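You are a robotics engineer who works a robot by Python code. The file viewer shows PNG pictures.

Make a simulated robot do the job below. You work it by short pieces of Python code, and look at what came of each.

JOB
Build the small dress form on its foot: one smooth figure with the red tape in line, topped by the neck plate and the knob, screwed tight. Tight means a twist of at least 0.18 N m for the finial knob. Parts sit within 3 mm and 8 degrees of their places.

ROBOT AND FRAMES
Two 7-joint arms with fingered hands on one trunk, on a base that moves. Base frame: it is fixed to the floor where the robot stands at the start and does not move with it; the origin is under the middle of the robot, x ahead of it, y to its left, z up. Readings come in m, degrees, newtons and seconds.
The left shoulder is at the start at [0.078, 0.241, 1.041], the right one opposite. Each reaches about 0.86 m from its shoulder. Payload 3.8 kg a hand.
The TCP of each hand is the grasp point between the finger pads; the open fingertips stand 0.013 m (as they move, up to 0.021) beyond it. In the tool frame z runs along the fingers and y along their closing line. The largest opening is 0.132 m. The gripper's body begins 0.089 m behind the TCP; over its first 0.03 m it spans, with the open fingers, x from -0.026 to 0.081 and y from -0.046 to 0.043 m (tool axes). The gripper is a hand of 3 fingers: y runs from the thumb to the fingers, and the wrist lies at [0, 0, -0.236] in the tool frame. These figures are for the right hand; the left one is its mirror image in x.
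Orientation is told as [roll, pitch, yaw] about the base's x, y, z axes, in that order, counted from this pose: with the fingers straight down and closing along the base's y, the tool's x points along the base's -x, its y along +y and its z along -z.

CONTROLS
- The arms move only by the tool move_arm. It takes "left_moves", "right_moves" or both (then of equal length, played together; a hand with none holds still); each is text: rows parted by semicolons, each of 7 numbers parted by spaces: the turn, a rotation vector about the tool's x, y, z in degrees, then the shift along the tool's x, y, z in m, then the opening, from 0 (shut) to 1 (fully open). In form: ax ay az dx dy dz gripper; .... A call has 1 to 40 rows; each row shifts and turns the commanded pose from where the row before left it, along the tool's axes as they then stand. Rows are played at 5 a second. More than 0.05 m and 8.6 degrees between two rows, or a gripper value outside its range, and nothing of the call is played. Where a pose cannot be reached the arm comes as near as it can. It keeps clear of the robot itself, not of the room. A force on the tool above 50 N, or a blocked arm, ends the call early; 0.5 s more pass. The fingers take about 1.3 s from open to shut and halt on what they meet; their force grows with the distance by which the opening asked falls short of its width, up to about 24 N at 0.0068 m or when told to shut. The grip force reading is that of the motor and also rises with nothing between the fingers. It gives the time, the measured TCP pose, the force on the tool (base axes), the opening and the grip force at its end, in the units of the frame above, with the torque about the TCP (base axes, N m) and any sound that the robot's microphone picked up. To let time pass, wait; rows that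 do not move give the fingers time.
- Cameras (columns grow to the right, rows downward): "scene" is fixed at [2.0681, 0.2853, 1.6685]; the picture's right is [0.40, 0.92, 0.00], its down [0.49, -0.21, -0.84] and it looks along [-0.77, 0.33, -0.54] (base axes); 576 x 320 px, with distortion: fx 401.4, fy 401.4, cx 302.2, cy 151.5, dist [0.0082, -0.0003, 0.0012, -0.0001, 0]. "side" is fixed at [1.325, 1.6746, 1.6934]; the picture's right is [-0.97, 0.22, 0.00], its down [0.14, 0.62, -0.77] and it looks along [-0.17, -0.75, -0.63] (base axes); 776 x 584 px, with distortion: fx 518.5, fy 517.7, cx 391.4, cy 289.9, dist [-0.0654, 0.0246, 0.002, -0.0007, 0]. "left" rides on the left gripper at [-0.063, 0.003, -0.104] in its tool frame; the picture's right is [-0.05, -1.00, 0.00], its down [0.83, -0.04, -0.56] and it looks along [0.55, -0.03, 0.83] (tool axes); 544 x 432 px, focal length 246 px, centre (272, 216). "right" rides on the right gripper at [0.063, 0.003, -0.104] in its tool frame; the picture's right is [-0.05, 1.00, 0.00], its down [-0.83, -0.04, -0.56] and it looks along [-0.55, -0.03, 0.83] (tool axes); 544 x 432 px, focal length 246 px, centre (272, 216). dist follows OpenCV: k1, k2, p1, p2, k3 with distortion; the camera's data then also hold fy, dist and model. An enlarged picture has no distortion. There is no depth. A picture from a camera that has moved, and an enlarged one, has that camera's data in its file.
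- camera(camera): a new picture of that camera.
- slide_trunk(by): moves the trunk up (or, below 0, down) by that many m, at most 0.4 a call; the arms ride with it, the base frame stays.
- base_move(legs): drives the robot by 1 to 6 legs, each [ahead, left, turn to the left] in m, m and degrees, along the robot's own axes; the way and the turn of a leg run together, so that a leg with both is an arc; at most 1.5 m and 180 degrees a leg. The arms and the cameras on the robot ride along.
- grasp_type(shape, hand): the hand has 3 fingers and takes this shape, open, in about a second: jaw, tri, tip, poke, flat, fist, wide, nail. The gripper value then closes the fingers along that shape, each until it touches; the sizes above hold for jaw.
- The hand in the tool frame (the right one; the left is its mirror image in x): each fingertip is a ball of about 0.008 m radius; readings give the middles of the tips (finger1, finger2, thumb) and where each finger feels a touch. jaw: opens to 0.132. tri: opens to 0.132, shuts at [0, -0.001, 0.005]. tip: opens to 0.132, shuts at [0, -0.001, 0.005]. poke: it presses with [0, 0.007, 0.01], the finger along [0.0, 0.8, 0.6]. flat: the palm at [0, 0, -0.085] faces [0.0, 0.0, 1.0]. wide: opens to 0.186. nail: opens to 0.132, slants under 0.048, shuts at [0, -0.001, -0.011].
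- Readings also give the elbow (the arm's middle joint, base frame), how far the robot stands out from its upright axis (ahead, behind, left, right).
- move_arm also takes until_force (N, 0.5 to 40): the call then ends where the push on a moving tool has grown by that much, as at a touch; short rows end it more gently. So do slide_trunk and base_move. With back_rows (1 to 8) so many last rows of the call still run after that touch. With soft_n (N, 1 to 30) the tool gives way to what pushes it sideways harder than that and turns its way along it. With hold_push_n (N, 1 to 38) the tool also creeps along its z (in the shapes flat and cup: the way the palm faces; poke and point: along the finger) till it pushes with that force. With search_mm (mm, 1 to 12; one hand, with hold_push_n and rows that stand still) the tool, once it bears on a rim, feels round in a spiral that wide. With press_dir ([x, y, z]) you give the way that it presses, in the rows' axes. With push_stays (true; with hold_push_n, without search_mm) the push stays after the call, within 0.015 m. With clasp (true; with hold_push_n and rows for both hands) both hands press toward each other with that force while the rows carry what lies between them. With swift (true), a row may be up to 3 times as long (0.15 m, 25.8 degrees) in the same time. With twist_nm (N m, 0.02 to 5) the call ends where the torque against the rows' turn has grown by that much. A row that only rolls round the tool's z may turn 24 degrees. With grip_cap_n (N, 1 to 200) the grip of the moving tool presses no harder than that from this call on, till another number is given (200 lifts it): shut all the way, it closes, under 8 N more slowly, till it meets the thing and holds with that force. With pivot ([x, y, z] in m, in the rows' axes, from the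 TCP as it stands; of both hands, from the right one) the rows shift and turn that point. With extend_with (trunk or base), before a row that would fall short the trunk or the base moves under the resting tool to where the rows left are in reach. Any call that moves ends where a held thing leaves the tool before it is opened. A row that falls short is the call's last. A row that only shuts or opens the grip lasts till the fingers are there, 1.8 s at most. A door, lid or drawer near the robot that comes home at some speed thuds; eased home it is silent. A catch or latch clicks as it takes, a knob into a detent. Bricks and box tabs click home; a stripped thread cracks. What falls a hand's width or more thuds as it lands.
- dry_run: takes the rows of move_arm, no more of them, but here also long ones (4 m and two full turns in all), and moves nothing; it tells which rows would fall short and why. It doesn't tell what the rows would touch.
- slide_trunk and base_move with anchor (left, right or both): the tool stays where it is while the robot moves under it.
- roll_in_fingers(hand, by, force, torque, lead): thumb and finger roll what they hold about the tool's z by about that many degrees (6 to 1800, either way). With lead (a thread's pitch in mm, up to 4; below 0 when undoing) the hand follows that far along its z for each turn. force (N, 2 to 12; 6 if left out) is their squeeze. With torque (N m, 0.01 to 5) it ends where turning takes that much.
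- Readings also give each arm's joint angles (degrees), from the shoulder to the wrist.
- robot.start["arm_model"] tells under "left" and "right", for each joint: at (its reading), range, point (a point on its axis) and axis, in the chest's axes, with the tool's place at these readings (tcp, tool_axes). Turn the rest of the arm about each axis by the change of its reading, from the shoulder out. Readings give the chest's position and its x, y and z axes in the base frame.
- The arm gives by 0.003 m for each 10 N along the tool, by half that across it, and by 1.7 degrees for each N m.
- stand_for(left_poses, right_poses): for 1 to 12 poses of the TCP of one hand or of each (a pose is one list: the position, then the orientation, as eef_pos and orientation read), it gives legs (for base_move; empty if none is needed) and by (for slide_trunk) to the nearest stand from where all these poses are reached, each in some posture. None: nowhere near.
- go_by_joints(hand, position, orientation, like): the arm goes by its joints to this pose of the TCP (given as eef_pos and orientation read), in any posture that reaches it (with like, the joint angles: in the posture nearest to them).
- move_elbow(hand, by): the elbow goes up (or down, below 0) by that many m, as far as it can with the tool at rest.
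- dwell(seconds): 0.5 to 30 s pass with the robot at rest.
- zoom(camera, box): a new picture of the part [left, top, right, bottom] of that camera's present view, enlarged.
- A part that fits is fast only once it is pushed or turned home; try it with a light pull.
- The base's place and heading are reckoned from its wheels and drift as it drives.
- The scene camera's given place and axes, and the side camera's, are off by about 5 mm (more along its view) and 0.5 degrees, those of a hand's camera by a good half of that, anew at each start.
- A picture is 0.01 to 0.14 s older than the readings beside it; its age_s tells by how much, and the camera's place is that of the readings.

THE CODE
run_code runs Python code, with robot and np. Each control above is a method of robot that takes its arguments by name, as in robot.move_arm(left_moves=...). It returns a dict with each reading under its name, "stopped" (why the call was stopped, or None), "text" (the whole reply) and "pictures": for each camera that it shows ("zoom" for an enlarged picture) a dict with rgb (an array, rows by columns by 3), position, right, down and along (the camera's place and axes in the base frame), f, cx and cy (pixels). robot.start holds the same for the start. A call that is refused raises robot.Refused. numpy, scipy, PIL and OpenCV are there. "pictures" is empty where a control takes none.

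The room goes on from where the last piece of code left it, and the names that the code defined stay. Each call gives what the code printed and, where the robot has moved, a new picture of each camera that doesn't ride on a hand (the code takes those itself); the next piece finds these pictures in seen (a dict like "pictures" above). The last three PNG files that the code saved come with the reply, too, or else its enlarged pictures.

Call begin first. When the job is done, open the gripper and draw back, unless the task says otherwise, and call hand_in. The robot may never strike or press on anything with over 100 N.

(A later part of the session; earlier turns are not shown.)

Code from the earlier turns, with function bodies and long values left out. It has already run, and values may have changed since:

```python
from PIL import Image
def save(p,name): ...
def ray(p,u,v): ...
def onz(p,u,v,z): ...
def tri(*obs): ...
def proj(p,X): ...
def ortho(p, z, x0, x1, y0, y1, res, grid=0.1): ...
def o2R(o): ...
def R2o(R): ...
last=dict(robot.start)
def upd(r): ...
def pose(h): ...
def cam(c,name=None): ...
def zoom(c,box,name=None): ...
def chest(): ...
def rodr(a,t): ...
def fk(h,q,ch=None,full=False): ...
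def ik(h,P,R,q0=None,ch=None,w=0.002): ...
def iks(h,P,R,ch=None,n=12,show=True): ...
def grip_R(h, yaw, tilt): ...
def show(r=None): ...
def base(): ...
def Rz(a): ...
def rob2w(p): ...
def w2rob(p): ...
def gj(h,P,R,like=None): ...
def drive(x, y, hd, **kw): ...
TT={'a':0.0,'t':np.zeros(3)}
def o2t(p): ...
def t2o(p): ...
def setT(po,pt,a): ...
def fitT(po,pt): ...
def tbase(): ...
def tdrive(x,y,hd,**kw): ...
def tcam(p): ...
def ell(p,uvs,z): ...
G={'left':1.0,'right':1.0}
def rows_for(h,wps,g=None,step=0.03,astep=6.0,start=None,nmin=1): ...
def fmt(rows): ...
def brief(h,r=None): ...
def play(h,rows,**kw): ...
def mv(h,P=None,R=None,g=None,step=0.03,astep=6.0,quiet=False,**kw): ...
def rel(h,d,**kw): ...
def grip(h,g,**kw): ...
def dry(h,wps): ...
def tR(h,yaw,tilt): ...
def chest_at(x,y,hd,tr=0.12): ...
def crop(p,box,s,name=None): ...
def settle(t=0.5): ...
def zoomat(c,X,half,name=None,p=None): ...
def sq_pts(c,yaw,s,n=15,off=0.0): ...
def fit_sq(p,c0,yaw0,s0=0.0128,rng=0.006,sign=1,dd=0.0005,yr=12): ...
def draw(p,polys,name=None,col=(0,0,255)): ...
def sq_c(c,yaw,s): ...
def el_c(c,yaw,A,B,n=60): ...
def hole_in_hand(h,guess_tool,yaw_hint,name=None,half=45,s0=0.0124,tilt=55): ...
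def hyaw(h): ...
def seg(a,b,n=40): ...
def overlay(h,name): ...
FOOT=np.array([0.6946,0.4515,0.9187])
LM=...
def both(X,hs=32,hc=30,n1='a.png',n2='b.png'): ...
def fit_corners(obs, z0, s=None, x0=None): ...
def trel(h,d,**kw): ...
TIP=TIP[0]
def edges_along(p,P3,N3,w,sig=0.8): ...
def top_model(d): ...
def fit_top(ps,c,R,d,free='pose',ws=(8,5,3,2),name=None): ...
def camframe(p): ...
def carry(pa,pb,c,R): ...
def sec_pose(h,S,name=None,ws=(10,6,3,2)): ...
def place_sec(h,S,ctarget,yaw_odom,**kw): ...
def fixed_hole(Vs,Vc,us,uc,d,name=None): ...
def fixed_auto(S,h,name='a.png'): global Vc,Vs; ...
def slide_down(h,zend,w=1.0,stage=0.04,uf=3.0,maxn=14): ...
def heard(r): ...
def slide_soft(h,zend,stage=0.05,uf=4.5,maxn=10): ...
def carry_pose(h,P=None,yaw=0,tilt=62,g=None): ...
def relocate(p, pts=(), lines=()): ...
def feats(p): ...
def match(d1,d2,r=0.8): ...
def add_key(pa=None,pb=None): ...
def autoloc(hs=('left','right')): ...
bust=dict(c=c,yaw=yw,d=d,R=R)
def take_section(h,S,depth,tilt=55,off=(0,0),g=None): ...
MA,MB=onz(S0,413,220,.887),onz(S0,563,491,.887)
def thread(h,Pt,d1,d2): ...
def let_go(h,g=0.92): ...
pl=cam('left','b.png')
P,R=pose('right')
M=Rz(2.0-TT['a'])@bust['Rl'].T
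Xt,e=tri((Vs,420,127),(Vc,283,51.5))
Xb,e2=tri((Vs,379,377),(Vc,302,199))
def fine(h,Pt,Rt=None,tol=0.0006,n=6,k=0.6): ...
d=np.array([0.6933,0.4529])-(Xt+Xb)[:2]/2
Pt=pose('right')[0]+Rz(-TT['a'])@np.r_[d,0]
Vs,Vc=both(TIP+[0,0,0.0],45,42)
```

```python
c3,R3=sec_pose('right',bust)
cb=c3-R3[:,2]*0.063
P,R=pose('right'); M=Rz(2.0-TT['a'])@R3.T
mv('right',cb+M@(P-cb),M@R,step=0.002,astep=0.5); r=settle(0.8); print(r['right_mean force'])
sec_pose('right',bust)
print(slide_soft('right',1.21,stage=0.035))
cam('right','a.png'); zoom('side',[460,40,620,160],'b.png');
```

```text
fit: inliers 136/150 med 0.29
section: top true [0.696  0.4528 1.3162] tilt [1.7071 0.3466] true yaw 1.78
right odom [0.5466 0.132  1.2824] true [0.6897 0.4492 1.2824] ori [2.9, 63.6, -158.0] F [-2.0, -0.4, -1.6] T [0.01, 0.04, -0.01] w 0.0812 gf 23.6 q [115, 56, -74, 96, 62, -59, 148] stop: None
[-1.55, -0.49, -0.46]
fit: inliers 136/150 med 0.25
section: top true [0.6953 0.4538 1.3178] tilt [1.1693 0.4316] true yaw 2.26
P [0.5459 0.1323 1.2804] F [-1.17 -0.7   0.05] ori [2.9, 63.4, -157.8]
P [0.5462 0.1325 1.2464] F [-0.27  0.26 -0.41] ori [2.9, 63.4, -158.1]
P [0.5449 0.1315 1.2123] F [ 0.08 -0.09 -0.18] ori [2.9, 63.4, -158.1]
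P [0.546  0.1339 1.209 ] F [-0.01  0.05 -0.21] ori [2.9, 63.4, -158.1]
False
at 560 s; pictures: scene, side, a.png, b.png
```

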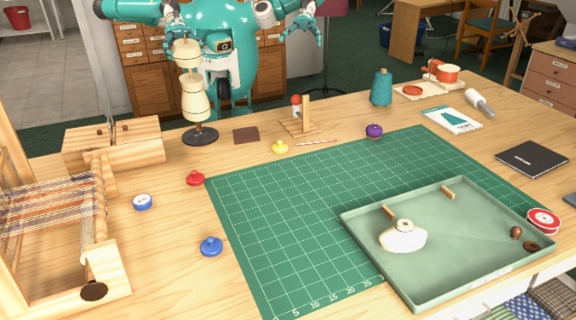

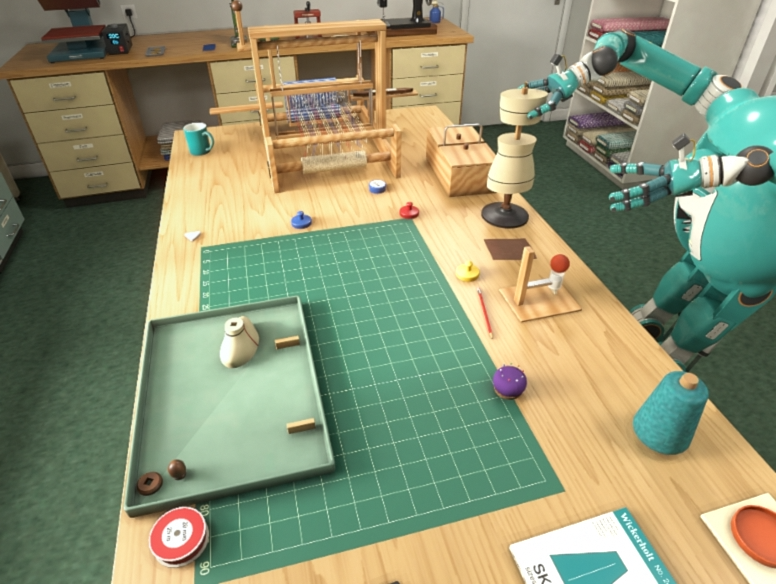

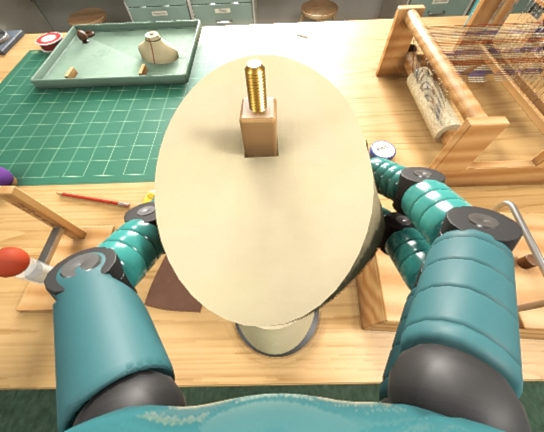

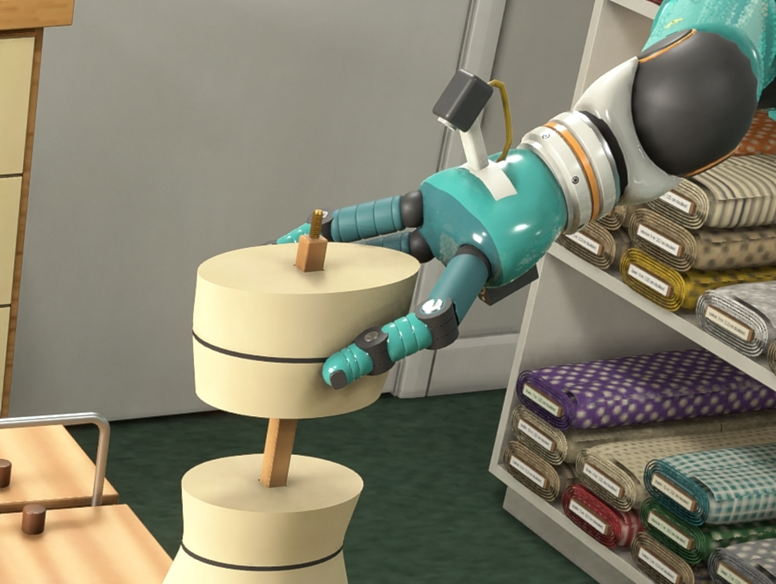

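```python
print(slide_soft('right',1.147,stage=0.035,uf=5))
brief('right')
Vs,Vc=both(FOOT+[0,0,0.21],65,80)
```

```text
P [0.546  0.1339 1.209 ] F [-0.37 -0.23 -0.34] ori [2.9, 63.4, -158.1]
P [0.5457 0.1318 1.1742] F [-0.21  0.44 -0.05] ori [2.9, 63.4, -158.1]
stopped at [0.5458 0.1328 1.1542] [-0.1, 0.8, 0.6] [0.39, 0.3, 1.43] stopped in row 6 (right hand): the force on the tool changed by as much as was a
True
right odom [0.5458 0.1328 1.1542] true [0.6892 0.4502 1.1542] ori [2.6, 63.7, -158.3] F [1.0, -0.5, 1.9] T [0.02, 0.01, 0.02] w 0.0813 gf 24.0 q [100, 56, -74, 106, 42, -57, 161] stop: None
at 566 s; pictures: scene, side, a.png, b.png
```

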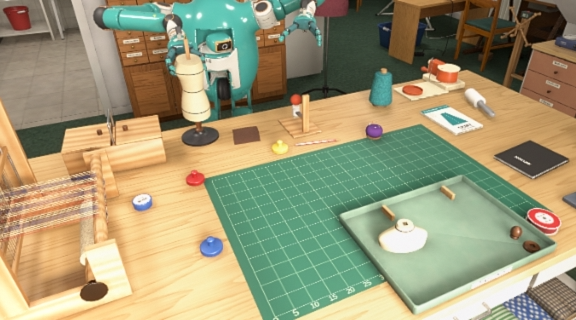

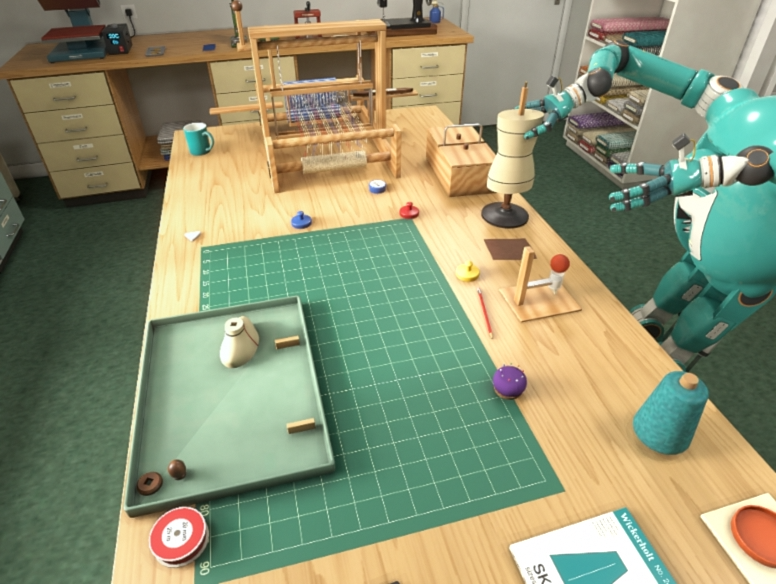

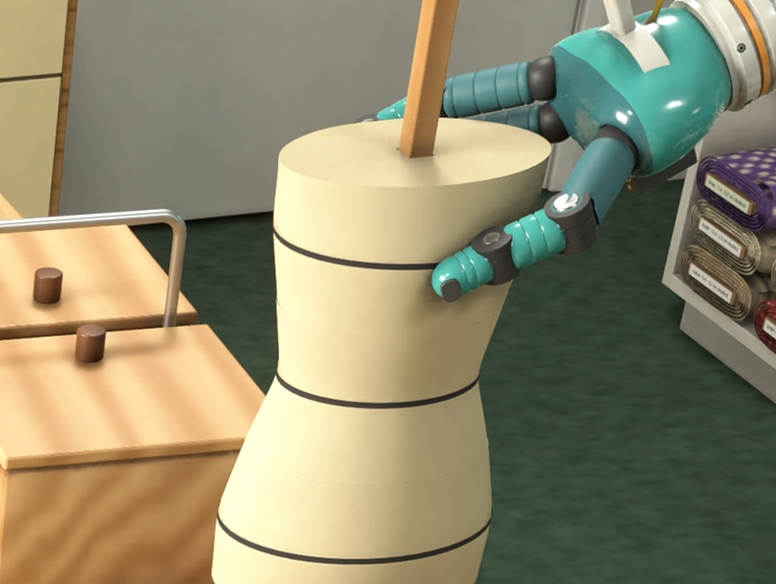

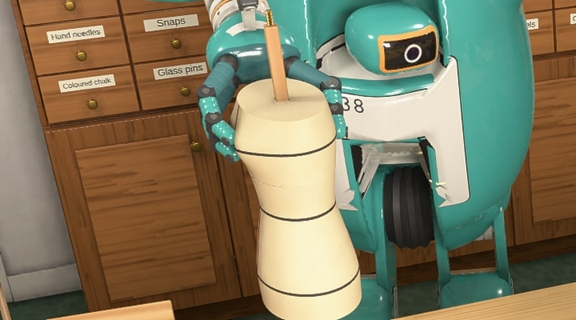

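```python
let_go('right',0.92)
tdrive(-0.15,0.66,None)
carry_pose('right',[0.55,-0.19,1.1],tilt=75,g=1.0); carry_pose('left',[0.58,0.19,1.15],tilt=85,g=1.0); show()
autoloc(); add_key()
tdrive(-0.15,0.66,-88)
tdrive(-0.02,-0.8,-40)
tdrive(0.0,-1.07,2)
autoloc()
pl=overlay('left','a.png')
```

```text
right odom [0.5458 0.1329 1.1541] true [0.6892 0.4503 1.1541] ori [2.8, 63.7, -158.1] F [0.3, -0.4, 0.2] T [0.0, -0.01, -0.01] w 0.1207 gf 0.0 q [100, 56, -74, 106, 42, -57, 161] stop: None
[]
right odom [0.4412 0.0968 1.2037] true [0.5786 0.4473 1.2037] ori [2.8, 63.8, -158.1] F [0.3, 0.6, 0.2] T [-0.02, 0.04, -0.02] w 0.1208 gf 0.1 q [97, 67, -60, 128, 50, -72, 162] stop: None
drive -> [-0.3113, 0.0859, 0.6] None
  true (array([-0.1424,  0.663 ]), np.float64(-16.88088384155543))
right odom [ 0.2404 -0.0995  1.1006] true [0.3281 0.3204 1.1006] ori [-0.2, 75.0, -179.4] F [0.8, 0.0, 0.1] T [0.01, 0.0, -0.01] w 0.1308 gf 0.1 q [37, 10, -5, 132, -6, -84, 106] stop: None
left odom [0.2662 0.2813 1.1504] true [0.4671 0.6759 1.1504] ori [0.3, -84.9, 0.2] F [-0.2, 0.4, 0.2] T [0.0, 0.04, -0.01] w 0.1305 gf 0.0 q [40, 2, 2, 128, -8, -73, 96] stop: None
t 583.8 stopped None base [-0.3115, 0.0859, 0.6] out [0.597, 0.28, 0.306, 0.329] trunk [-0.474, 0.008]
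  left [0.2662, 0.2813, 1.1504] [0.3, -84.9, 0.2] F [-0.2, 0.4, 0.2] T [0.0, 0.04, -0.01] w 0.1305 gf 0.0 q [39.8, 2.2, 2.5, 127.8, -8.2, -72.6, 95.9]
  right [0.2398, -0.1001, 1.1012] [-0.3, 75.1, -179.4] F [-0.4, 0.8, 0.2] T [0.02, -0.01, 0.02] w 0.1308 gf 0.0 q [36.5, 9.6, -4.8, 132.0, -6.5, -84.3, 105.4]
autoloc: no fit 6 11
key points 54
drive -> [-0.3156, 0.0786, -73.3] None
  true (array([-0.1487,  0.6573]), np.float64(-90.78088384155542))
drive -> [0.2338, -1.2175, -21.3] None
  true (array([-0.014, -0.744]), np.float64(-38.78088384155541))
drive -> [0.3384, -1.5114, 19.8] None
  true (array([-0.0025, -1.0557]), np.float64(2.3191161584445865))
autoloc shift [ 0.0112 -0.0396 -2.4524] inliers 153 163 (array([ 0.0087, -1.0953]), np.float64(-0.13333023868287341))
at 602 s; pictures: scene, side, a.png
```

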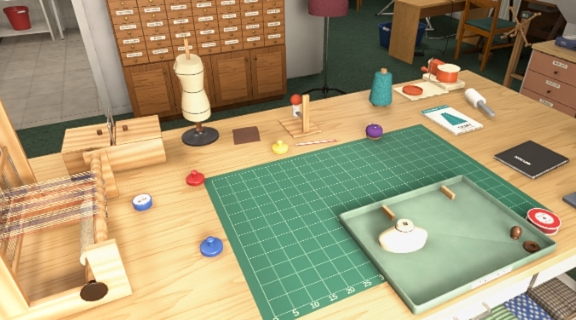

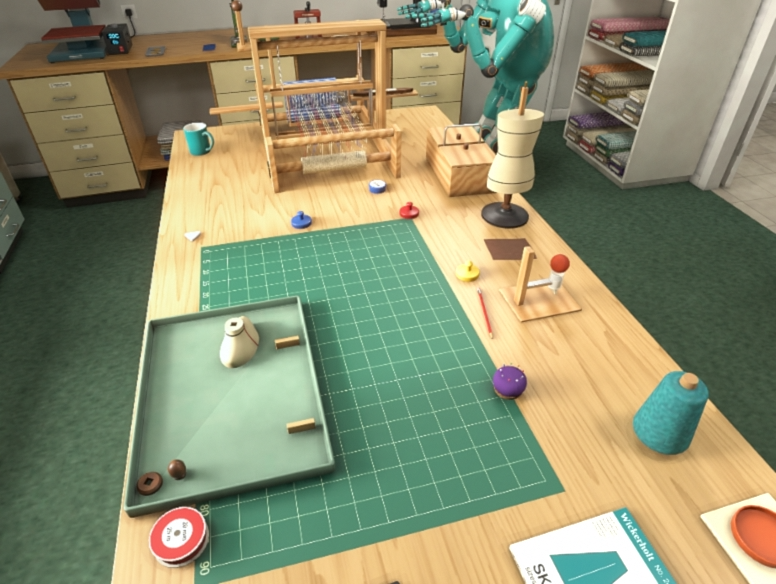

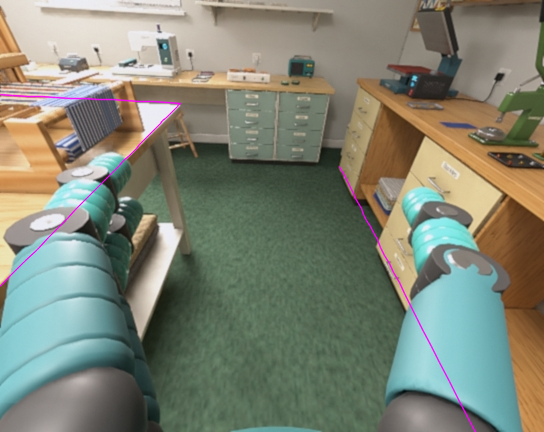

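```python
tdrive(2.08,-1.02,45)
tdrive(2.17,-0.85,91)
ok=autoloc()
if ok:
    tdrive(2.2,0.0,91)
    tdrive(2.2,0.85,180)
    autoloc()
pl=overlay('left','a.png'); pr=cam('right','b.png')
zoom('side',[130,440,210,505],'c.png');
```

```text
drive -> [2.2405, -0.7305, 67.6] None
  true (array([ 2.0631, -1.0096]), np.float64(47.66666976131714))
drive -> [2.2841, -0.5518, 113.0] None
  true (array([ 2.165 , -0.8565]), np.float64(93.06666976131714))
autoloc shift [ 0.0169  0.0353 -2.4498] inliers 192 196 (array([ 2.1819, -0.8212]), np.float64(90.61689497819452))
drive -> [1.9944, 0.194, 114.8] None
  true (array([ 2.198 , -0.0213]), np.float64(92.41689497819448))
drive -> [1.6808, 0.9711, -156.1] None
  true (array([2.204 , 0.8167]), np.float64(-178.4831050218055))
autoloc shift [ 0.0179  0.0401 -0.784 ] inliers 41 48 (array([2.2219, 0.8568]), np.float64(-179.26706971184237))
at 631 s; pictures: scene, side, a.png, b.png, c.png
```

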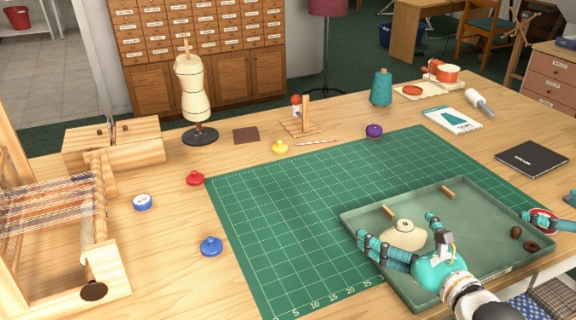

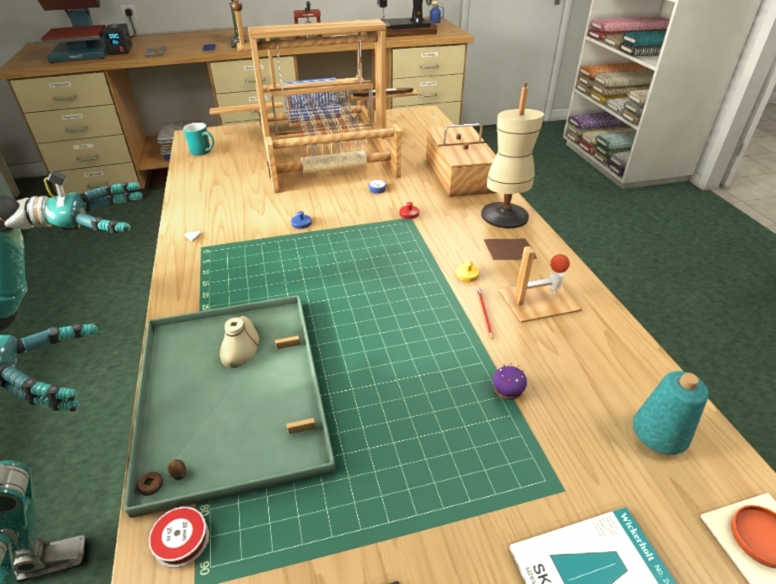

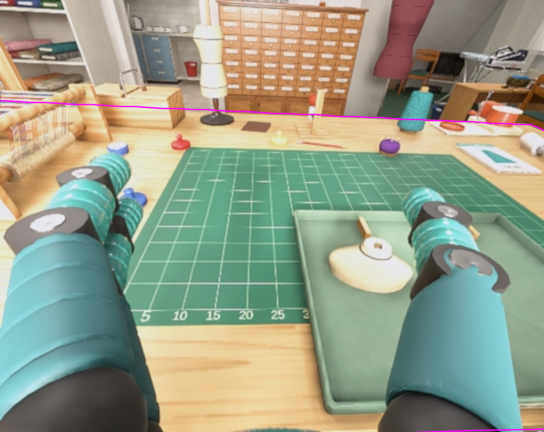

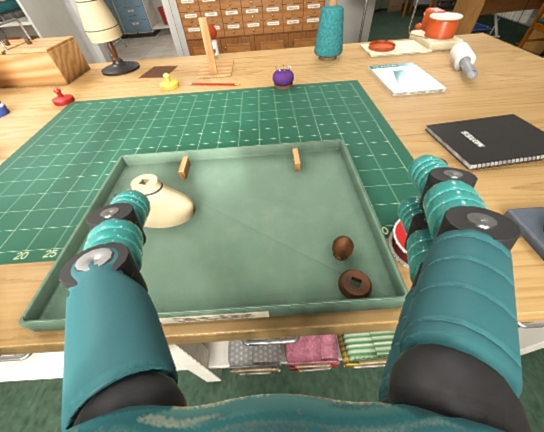

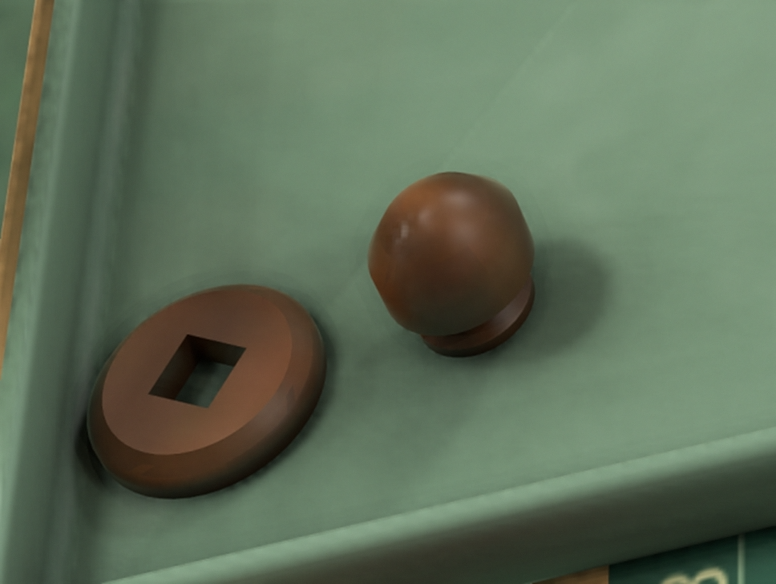

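```python
zoom('scene',[375,210,435,260],'a.png')
zoom('side',[212,308,268,372],'b.png')
zoom('scene',[503,218,548,256],'c.png')
ch=chest_at(0,0,0)
for z,t in [(1.36,0),(1.36,15),(1.36,25),(1.36,35),(1.315,0)]:
    res=[]
    for x in (0.4,0.45,0.5,0.55):
        for y in (-0.3,-0.15,0.0):
            for yaw in (20,):
                q,e,m=ik('right',np.array([x,y,z]),grip_R('right',yaw,t),[140,50,-95,70,120,-105,130],ch)
                if e<0.002: res.append((round(m),x,y,np.round(q).astype(int).tolist()))
    res.sort(reverse=True); print(z,t,res[:3])
```

```text
1.36 0 [(0, 0.5, -0.15, [150, 31, -142, 28, 161, -115, 86]), (0, 0.5, -0.3, [149, 45, -147, 30, 153, -115, 71]), (0, 0.45, -0.15, [148, 48, -103, 54, 134, -115, 108])]
1.36 15 [(13, 0.4, 0.0, [147, 43, -81, 72, 125, -102, 137]), (12, 0.45, 0.0, [145, 38, -82, 59, 121, -103, 128]), (10, 0.5, -0.15, [141, 53, -88, 60, 119, -105, 111])]
1.36 25 [(20, 0.45, 0.0, [143, 45, -78, 74, 114, -95, 136]), (20, 0.4, 0.0, [146, 48, -76, 84, 117, -95, 143]), (19, 0.5, 0.0, [140, 40, -78, 61, 111, -96, 127])]
1.36 35 [(27, 0.55, 0.0, [135, 41, -74, 64, 100, -88, 127]), (26, 0.55, -0.15, [131, 62, -74, 75, 104, -89, 117]), (26, 0.5, 0.0, [138, 46, -74, 77, 103, -89, 136])]
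1.315 0 [(7, 0.4, 0.0, [144, 37, -87, 64, 133, -108, 132]), (6, 0.4, -0.15, [144, 60, -92, 80, 132, -109, 124]), (5, 0.45, -0.15, [142, 53, -95, 67, 130, -110, 115])]
at 631 s; pictures: a.png, b.png, c.png
```

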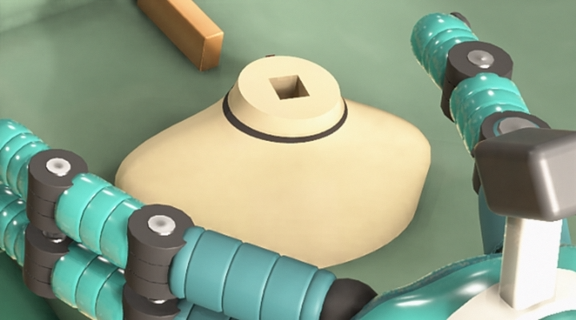

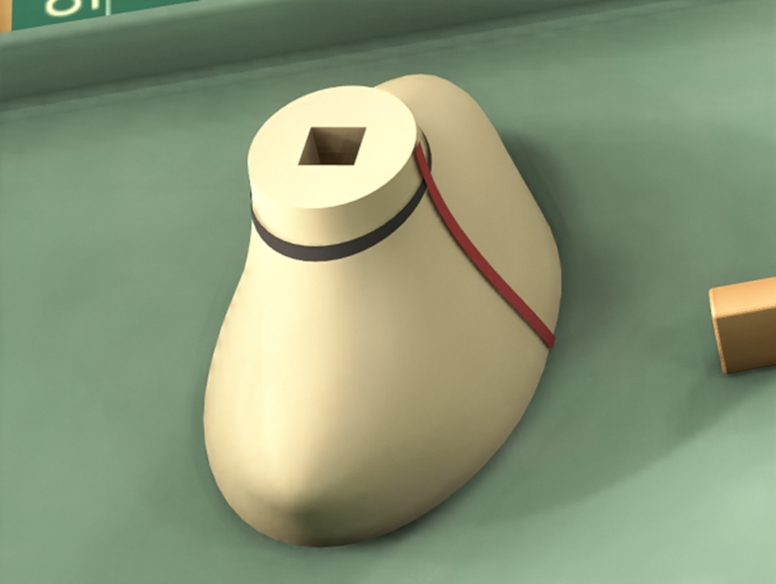

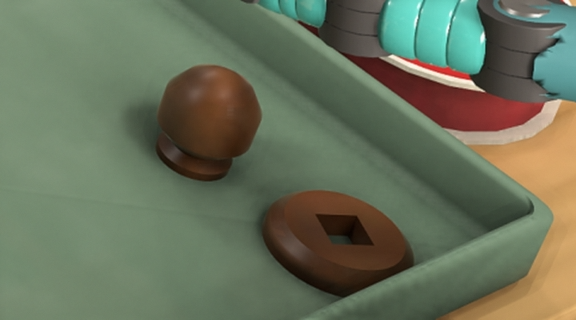

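```python
Zn=zoom('side',[212,308,268,372])
cs=np.array([onz(Zn,*uv,0.9552) for uv in [(311,127),(366,127),(356,165),(298,165)]]); cn=cs.mean(0); v=(cs[1]-cs[0]+cs[2]-cs[3]); v2=(cs[3]-cs[0]+cs[2]-cs[1])
yf=(np.degrees(np.arctan2(v[1],v[0]))%360+np.degrees(np.arctan2(v2[1],v2[0]))+90)/2; print(cn,yf,np.linalg.norm(v)/2,np.linalg.norm(v2)/2)
fd=Rz(yf)@[1,0,0]; nn=Rz(yf)@[0,1,0]
for uv in [(418,147),(427,176),(437,203),(450,226),(470,255),(490,279),(510,300),(532,323),(553,345)]:
    o,dr=ray(Zn,*uv); X=o+dr*((cn-o)@nn)/(dr@nn); print('r %.4f depth %.4f'%((X-cn)@fd,cn[2]-X[2]))
```

```text
[1.4685 0.8331 0.9552] 167.83028646202385 0.01299848566798599 0.012765240328774748
r 0.0194 depth 0.0006
r 0.0198 depth 0.0098
r 0.0206 depth 0.0184
r 0.0223 depth 0.0259
r 0.0253 depth 0.0354
r 0.0286 depth 0.0433
r 0.0321 depth 0.0504
r 0.0360 depth 0.0581
r 0.0398 depth 0.0656
at 631 s; pictures: 569_zoom.png
```

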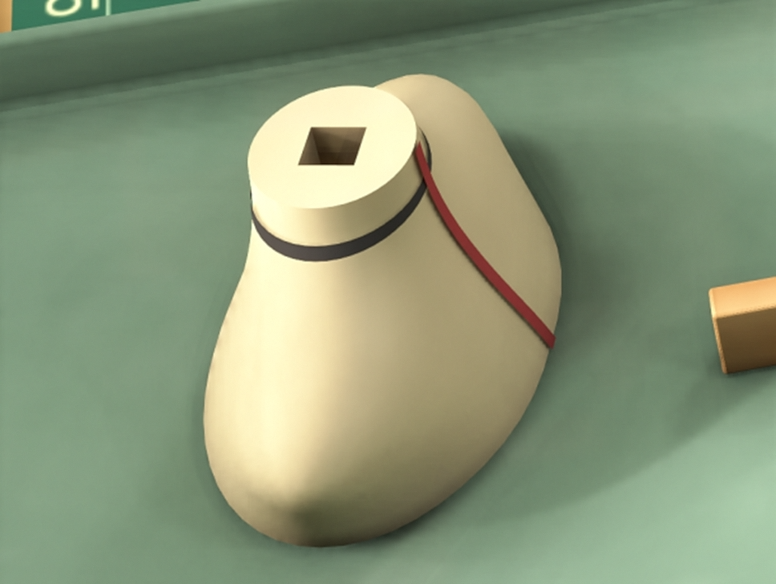

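```python
b,a=base()
for h in ('left','right'): upd(robot.move_elbow(hand=h,by=0.3))
mv('left',rob2w([0.48,0.32,1.13]),grip_R('left',a-30,50),astep=5)
mv('right',rob2w([0.50,-0.12,1.10]),grip_R('right',a+75,25),astep=5)
tdrive(2.03,0.80,180)
mv('right',t2o([1.475,0.86,1.07]),tR('right',-102,25)); settle(1.0)
N1=cam('right','a.png')
mv('right',t2o([1.465,0.81,1.01]),tR('right',-102,25)); settle(1.0)
N2=cam('right','b.png')
```

```text
left odom [1.3706 0.4859 1.13  ] true [1.7459 0.5327 1.13  ] ori [0.1, -50.1, 173.9] F [-0.6, -0.2, 0.0] T [0.01, 0.02, 0.0] w 0.1305 gf 0.1 q [45, 112, -30, 121, 110, -35, 93] stop: None
right odom [1.1724 0.8785 1.0981] true [1.7181 0.9717 1.0981] ori [-0.1, 25.0, 98.8] F [0.2, 0.3, 0.8] T [0.02, -0.01, 0.01] w 0.1308 gf 0.0 q [86, 59, -48, 95, 102, -86, 71] stop: None
   MISS [-0.0025 -0.0007 -0.0019] 0.1
drive -> [1.5312, 0.8483, -157.3] None
  true (array([2.0361, 0.8027]), np.float64(179.53293028815762))
right odom [0.9946 0.6801 1.0693] true [1.4766 0.8592 1.0693] ori [-0.1, 24.8, 101.0] F [0.2, 0.7, 0.3] T [-0.02, 0.01, 0.0] w 0.1308 gf 0.1 q [90, 44, -53, 77, 97, -85, 64] stop: None
right odom [1.0044 0.6329 1.013 ] true [1.467 0.812 1.013] ori [-0.2, 25.3, 101.5] F [0.8, -1.1, 0.0] T [-0.02, -0.01, 0.01] w 0.1308 gf 0.1 q [88, 36, -56, 73, 92, -80, 63] stop: None
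   MISS [0.0011 0.0026 0.003 ] 0.5
at 649 s; pictures: scene, side, a.png, b.png
```

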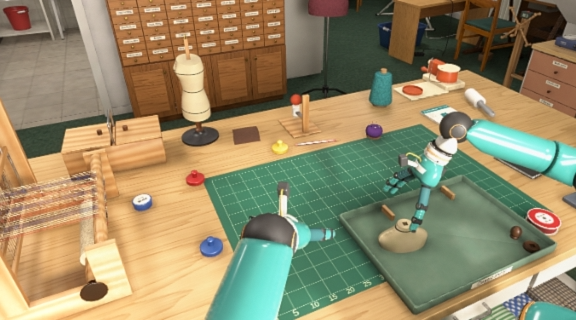

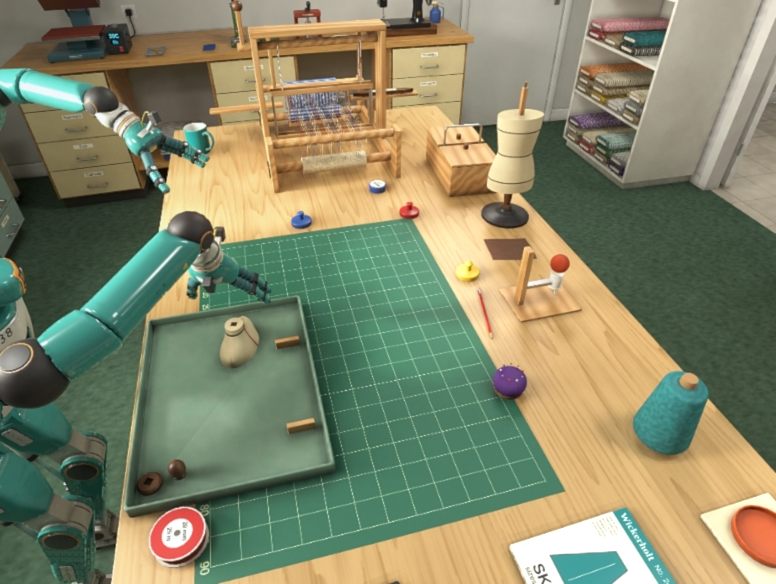

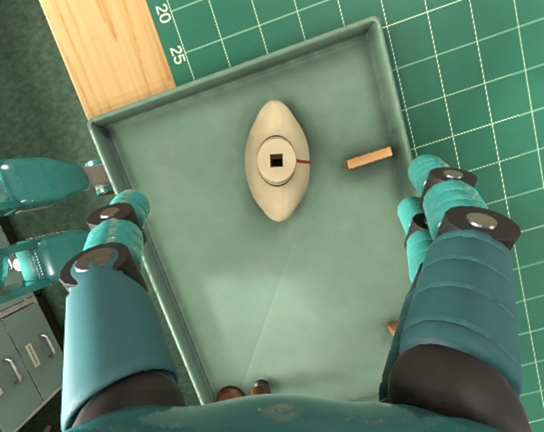

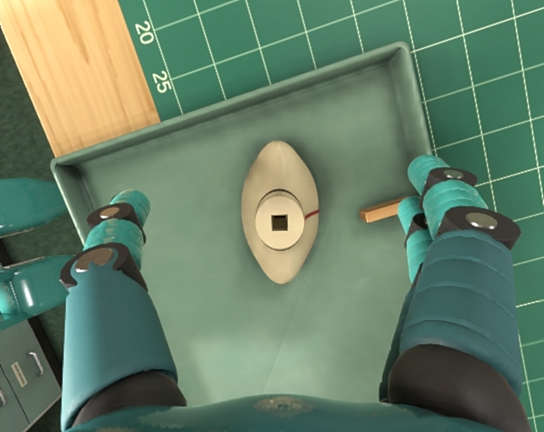

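```python
X,e=tri((N1,276.5,160.5),(N2,279.5,222.5)); print(X,e,o2t(X))
X=onz(N2,279.5,222.5,0.950)
Z=zoomat('right',X,45)
c,R,d=fit_top(Z,X,Rz(-102-TT['a']),[0.042,0.037,0.0125,0],'flat',ws=(20,12,6,3),name='c.png'); yw=np.degrees(np.arctan2(R[1,0],R[0,0])); print(c,d,yw,yw+TT['a'])
cq,yq,sq,_=fit_sq(Z,X,-102-TT['a']); print(cq,yq,sq)
neck=dict(c=cq,yaw=yq,d=d,R=Rz(yq))
Rg=grip_R('right',yq,30); Pg=cq+[0,0,-0.012]-Rg[:,2]*0.005
mv('right',Pg+[0,0,0.04],Rg,g=0.5); grip('right',0.5)
mv('right',Pg+[0,0,0.012],Rg,step=0.006,until_force=2.5); settle(1.0); brief('right')
N3=cam('right','a.png')
zoom('scene',[370,195,450,260],'b.png');
```

```text
[0.9979 0.6508 0.9477] [0.0001, 0.0001] [1.4681 0.831  0.9477]
fit: inliers 103/138 med 0.42
[0.998  0.6497 0.95  ] [0.0454 0.0365 0.0125 0.0001] -77.81569063925171 -100.98276035109407
[0.9978 0.6506 0.95  ] -78.86195269905221 0.01239477055626606
right odom [0.9966 0.6521 0.9813] true [1.4674 0.8327 0.9813] ori [0.3, 30.1, 101.1] F [0.2, -0.2, -1.3] T [-0.06, 0.01, 0.01] w 0.0943 gf 0.1 q [81, 42, -55, 78, 92, -73, 61] stop: None
right odom [0.9966 0.6523 0.981 ] true [1.4675 0.8329 0.981 ] ori [0.3, 29.9, 101.1] F [-0.4, -0.3, -0.4] T [0.02, -0.01, -0.02] w 0.061 gf 0.1 q [81, 41, -55, 78, 92, -73, 61] stop: None
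right odom [0.9964 0.6528 0.9558] true [1.4675 0.8334 0.9558] ori [0.3, 29.9, 101.1] F [-0.1, -0.1, 0.4] T [0.01, -0.02, 0.0] w 0.0656 gf 0.1 q [79, 41, -55, 78, 91, -71, 60] stop: None
right odom [0.9965 0.6526 0.9556] true [1.4675 0.8332 0.9556] ori [0.3, 29.9, 101.1] F [-0.4, -0.4, -0.2] T [0.0, 0.02, -0.02] w 0.0656 gf 0.1 q [79, 41, -55, 78, 91, -71, 60] stop: None
at 653 s; pictures: scene, side, c.png, a.png, b.png
```

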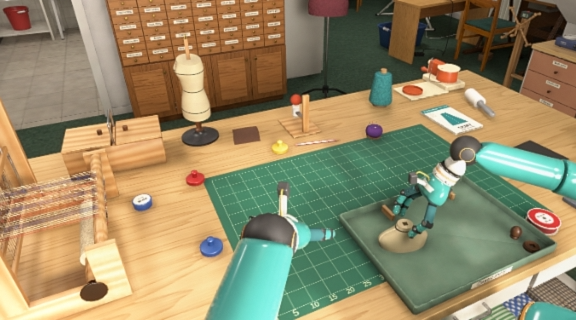

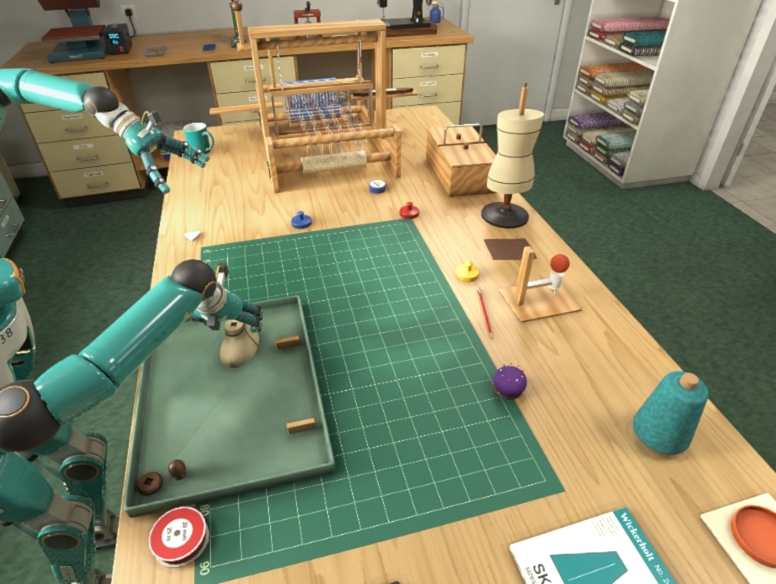

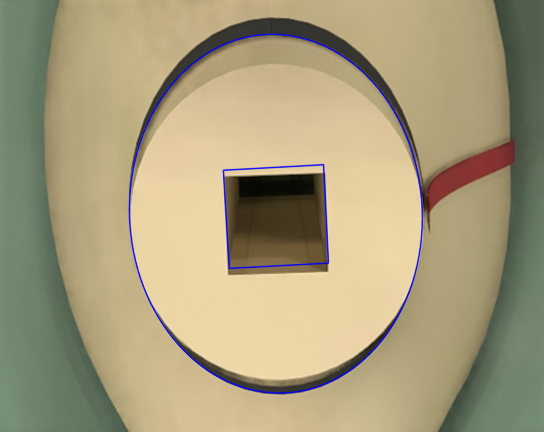

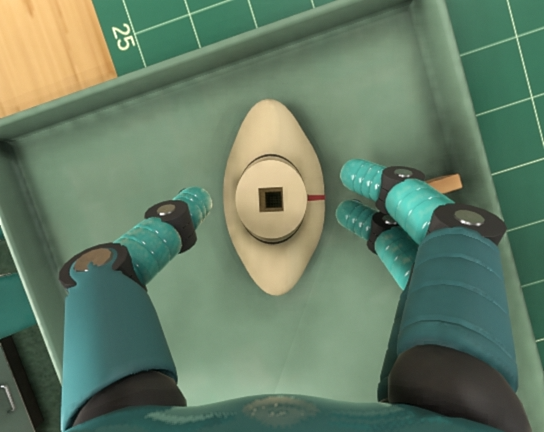

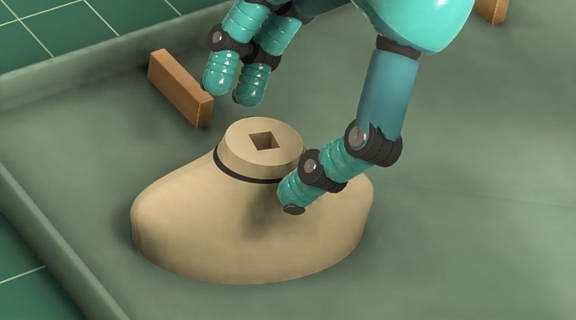

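```python
mv('right',np.r_[Pg[:2],0.9452],Rg,step=0.004,until_force=2.5); settle(1.0); brief('right')
NREF=zoom('right',[212,152,332,247],'a.png'); NPOSE=pose('right')
grip('right',0.0,grip_cap_n=6); r=grip('right',0.0,grip_cap_n=200); settle(); print(r.get('right_touch'),last['right_fingertips'])
rel('right',[0,0,0.025],step=0.006); r=settle(1.0); print(r['right_mean force'],r.get('right_touch')); brief('right')
NZ=zoom('right',[212,152,332,247],'b.png')
zoom('scene',[370,190,450,255],'c.png');
```

```text
right odom [0.9976 0.6526 0.9448] true [1.4685 0.8327 0.9448] ori [-0.2, 30.1, 101.3] F [0.1, 0.2, 0.5] T [-0.01, -0.02, 0.06] w 0.0656 gf 0.2 q [78, 40, -56, 77, 91, -71, 59] stop: None
right odom [0.9977 0.6525 0.9449] true [1.4686 0.8326 0.9449] ori [-0.2, 30.1, 101.2] F [-0.4, 0.4, 0.0] T [0.01, -0.01, 0.01] w 0.0656 gf 0.0 q [78, 40, -56, 77, 91, -71, 59] stop: None
right odom [0.9975 0.6525 0.9451] true [1.4684 0.8327 0.9451] ori [-0.2, 30.1, 101.2] F [0.2, -0.1, 0.8] T [-0.02, -0.03, 0.01] w 0.0356 gf 3.7 q [78, 40, -56, 77, 91, -71, 59] stop: None
right odom [0.9977 0.6524 0.9449] true [1.4685 0.8325 0.9449] ori [-0.1, 30.1, 101.3] F [-0.7, 0.2, 0.3] T [-0.02, 0.04, 0.04] w 0.0341 gf 18.2 q [78, 40, -56, 77, 91, -71, 59] stop: None
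[[0.0109, 0.0172, 0.0047], [-0.0107, 0.0192, 0.0073], [0.0001, -0.0204, 0.004]] [[0.012, 0.0222, 0.0049], [-0.0113, 0.0248, 0.004], [0.0003, -0.0255, 0.0038]]
right odom [0.9984 0.6533 0.9684] true [1.4695 0.8331 0.9684] ori [-0.1, 30.1, 101.3] F [-0.6, 0.2, 0.1] T [-0.01, 0.03, -0.03] w 0.0332 gf 23.6 q [80, 41, -54, 78, 92, -73, 60] stop: None
[-0.21, -0.27, -0.32] [[0.0099, 0.0183, 0.0049], [-0.0106, 0.0185, 0.0064], [0.0002, -0.0186, 0.0041]]
right odom [0.9984 0.6534 0.9681] true [1.4696 0.8332 0.9681] ori [-0.2, 30.1, 101.2] F [-0.3, -0.6, -0.4] T [0.01, -0.01, 0.02] w 0.0332 gf 24.1 q [80, 41, -54, 78, 92, -73, 60] stop: None
at 660 s; pictures: scene, side, a.png, b.png, c.png
```

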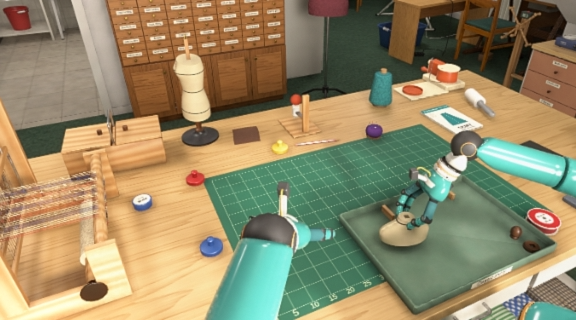

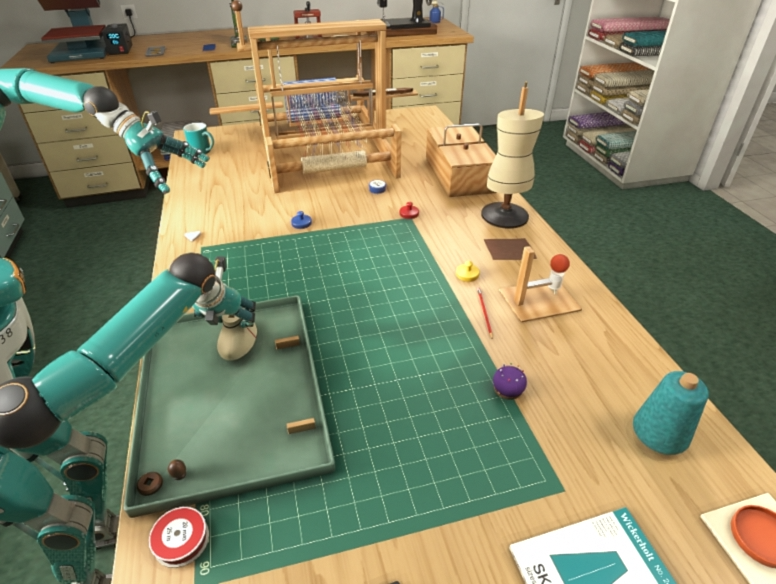

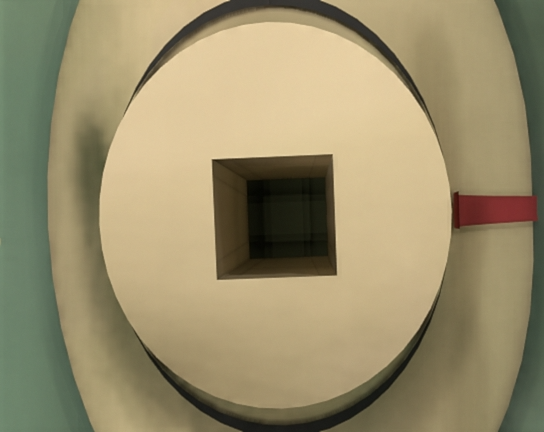

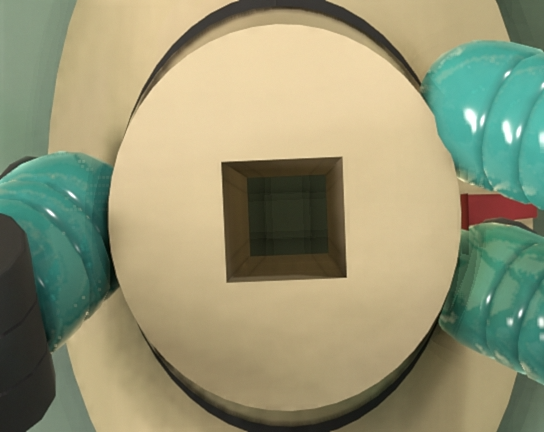

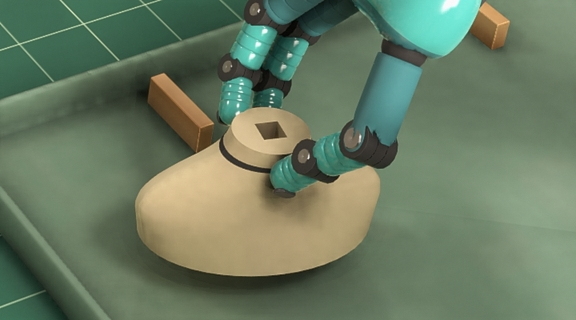

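```python
rel('right',[0,0,0.17],step=0.02)
b,a=base()
mv('right',rob2w([0.48,-0.28,1.15]),grip_R('right',a+40,30),step=0.02,astep=4)
tdrive(2.06,1.27,180)
r=upd(robot.grasp_type(shape='nail',hand='left')); G['left']=1.0; print(last['left_fingertips'],last['left_grip_width'])
mv('left',t2o([1.62,1.13,1.06]),tR('left',180,15),astep=5); settle(1.0)
L1=cam('left','a.png')
mv('left',t2o([1.60,1.13,0.99]),tR('left',180,0),astep=5); settle(1.0)
L2=cam('left','b.png')
print(zoom('right',[212,152,332,247],'c.png')['f'])
```

```text
right odom [0.9985 0.6535 1.1399] true [1.4697 0.8332 1.1399] ori [-0.3, 30.1, 101.2] F [0.9, -0.7, -1.1] T [-0.03, 0.02, -0.03] w 0.0332 gf 23.8 q [96, 42, -49, 71, 100, -88, 63] stop: None
right odom [0.9783 0.918  1.1491] true [1.5552 1.0843 1.1491] ori [0.1, 30.0, 62.9] F [0.6, 1.0, -0.3] T [0.04, 0.01, 0.05] w 0.0332 gf 23.8 q [77, 88, -40, 108, 105, -79, 93] stop: None
   MISS [-0.0018 -0.0033 -0.0009] 0.2
drive -> [1.3659, 1.2792, -155.4] None
  true (array([2.0536, 1.2639]), np.float64(-178.56706971184238))
[[-0.0115, 0.0747, 0.0052], [0.0123, 0.0735, 0.0048], [0.0006, -0.0745, 0.0047]] 0.1305
left odom [1.022  0.9862 1.0588] true [1.6222 1.1298 1.0588] ori [-0.1, -15.1, -156.8] F [0.5, 0.0, -0.5] T [0.02, 0.03, -0.02] w 0.1305 gf 0.0 q [87, 55, -51, 118, 84, -103, 168] stop: None
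left odom [1.0021 0.9774 0.99  ] true [1.6004 1.1296 0.99  ] ori [-0.1, 0.4, -156.9] F [0.4, -0.6, 0.8] T [-0.02, -0.02, 0.01] w 0.1305 gf 0.0 q [82, 49, -55, 101, 88, -102, 156] stop: None
1117.5
at 677 s; pictures: scene, side, a.png, b.png, c.png
```

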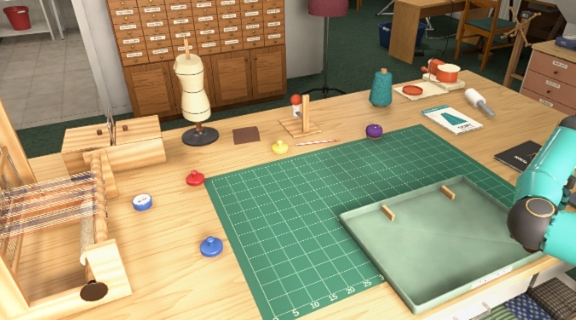

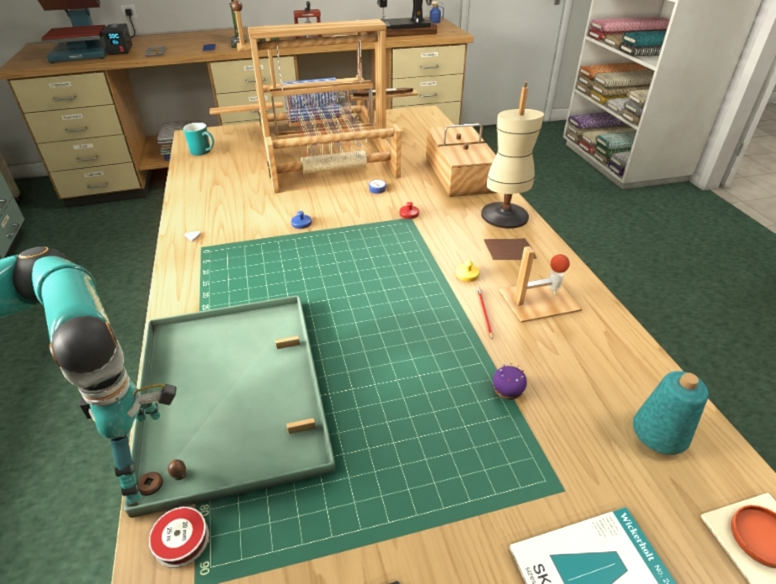

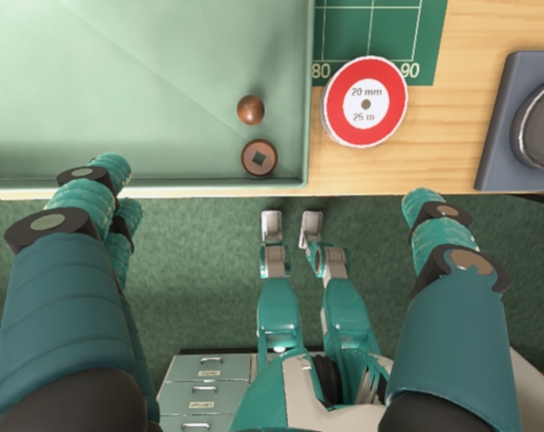

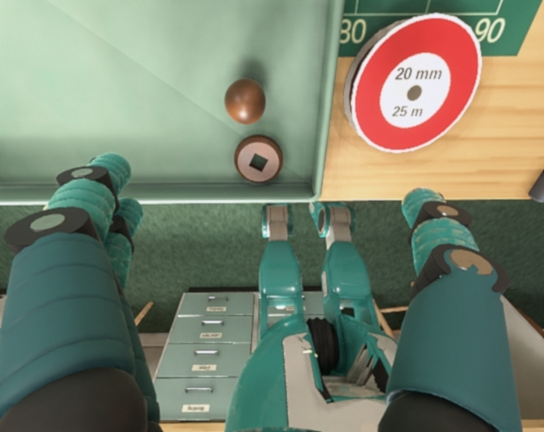

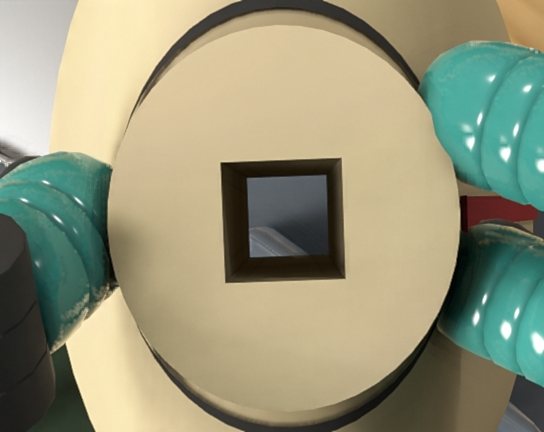

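```python
X,e=tri((L1,259,158.5),(L2,258.5,162.5)); print(X,e,o2t(X))
Xk,e=tri((L1,250.5,110),(L2,245,101)); print('knob',Xk,e,o2t(Xk))
X=onz(L2,258.5,162.5,0.896)
Z=zoomat('left',X,50); 
cq,yq,sq,_=fit_sq(Z,X,180+25-TT['a'],yr=20); print(cq,yq,yq+TT['a'],sq); draw(Z,[sq_c(cq,yq,sq)],'a.png')
Zt=tcam(Z); ct=o2t(cq)
Image.fromarray(ortho(Zt,0.896,ct[0]-0.04,ct[0]+0.04,ct[1]-0.04,ct[1]+0.04,0.00015,0.01)).save('b.png')
print('walls',o2t(onz(L2,260,190,0.912)),o2t(onz(L2,319,165,0.912)),ct)
for g in (0.42,0.36,0.3):
    grip('left',g); print(g,last['left_fingertips'])
zoom('side',[70,400,210,520],'c.png');
```

```text
[1.0195 0.9718 0.8966] [0.0013, 0.0013] [1.6142 1.1176 0.8966]
knob [0.979  0.9435 0.9049] [0.0012, 0.0012] [1.5659 1.1075 0.9049]
[1.0195 0.973  0.896 ] 268.61966777446946 245.4525980626271 0.012702055114678295
walls [1.632  1.1211 0.912 ] [1.6077 1.1665 0.912 ] [1.6147 1.1187 0.896 ]
left odom [1.0017 0.9772 0.9895] true [1.6    1.1296 0.9895] ori [-0.1, 0.3, -156.8] F [-0.6, 0.4, -0.3] T [0.0, -0.01, -0.01] w 0.0553 gf 0.0 q [82, 49, -55, 101, 87, -102, 156] stop: None
0.42 [[-0.0117, 0.0353, -0.0069], [0.0122, 0.0344, -0.0068], [-0.0004, -0.0362, -0.0065]]
left odom [1.0016 0.9773 0.9895] true [1.5999 1.1297 0.9895] ori [-0.2, 0.3, -156.8] F [-0.1, -0.5, 0.1] T [0.0, 0.01, -0.03] w 0.0433 gf 0.1 q [82, 49, -55, 101, 87, -102, 156] stop: None
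0.36 [[-0.0124, 0.031, -0.0101], [0.0127, 0.0296, -0.0091], [0.001, -0.0318, -0.012]]
left odom [1.0016 0.9773 0.9895] true [1.5999 1.1297 0.9895] ori [-0.2, 0.3, -156.8] F [0.2, 0.0, 0.5] T [0.03, 0.03, -0.01] w 0.0388 gf 0.0 q [82, 49, -55, 101, 87, -102, 156] stop: None
0.3 [[-0.011, 0.0257, -0.0126], [0.0119, 0.0258, -0.0121], [-0.0002, -0.0271, -0.0137]]
at 682 s; pictures: scene, side, a.png, b.png, c.png
```

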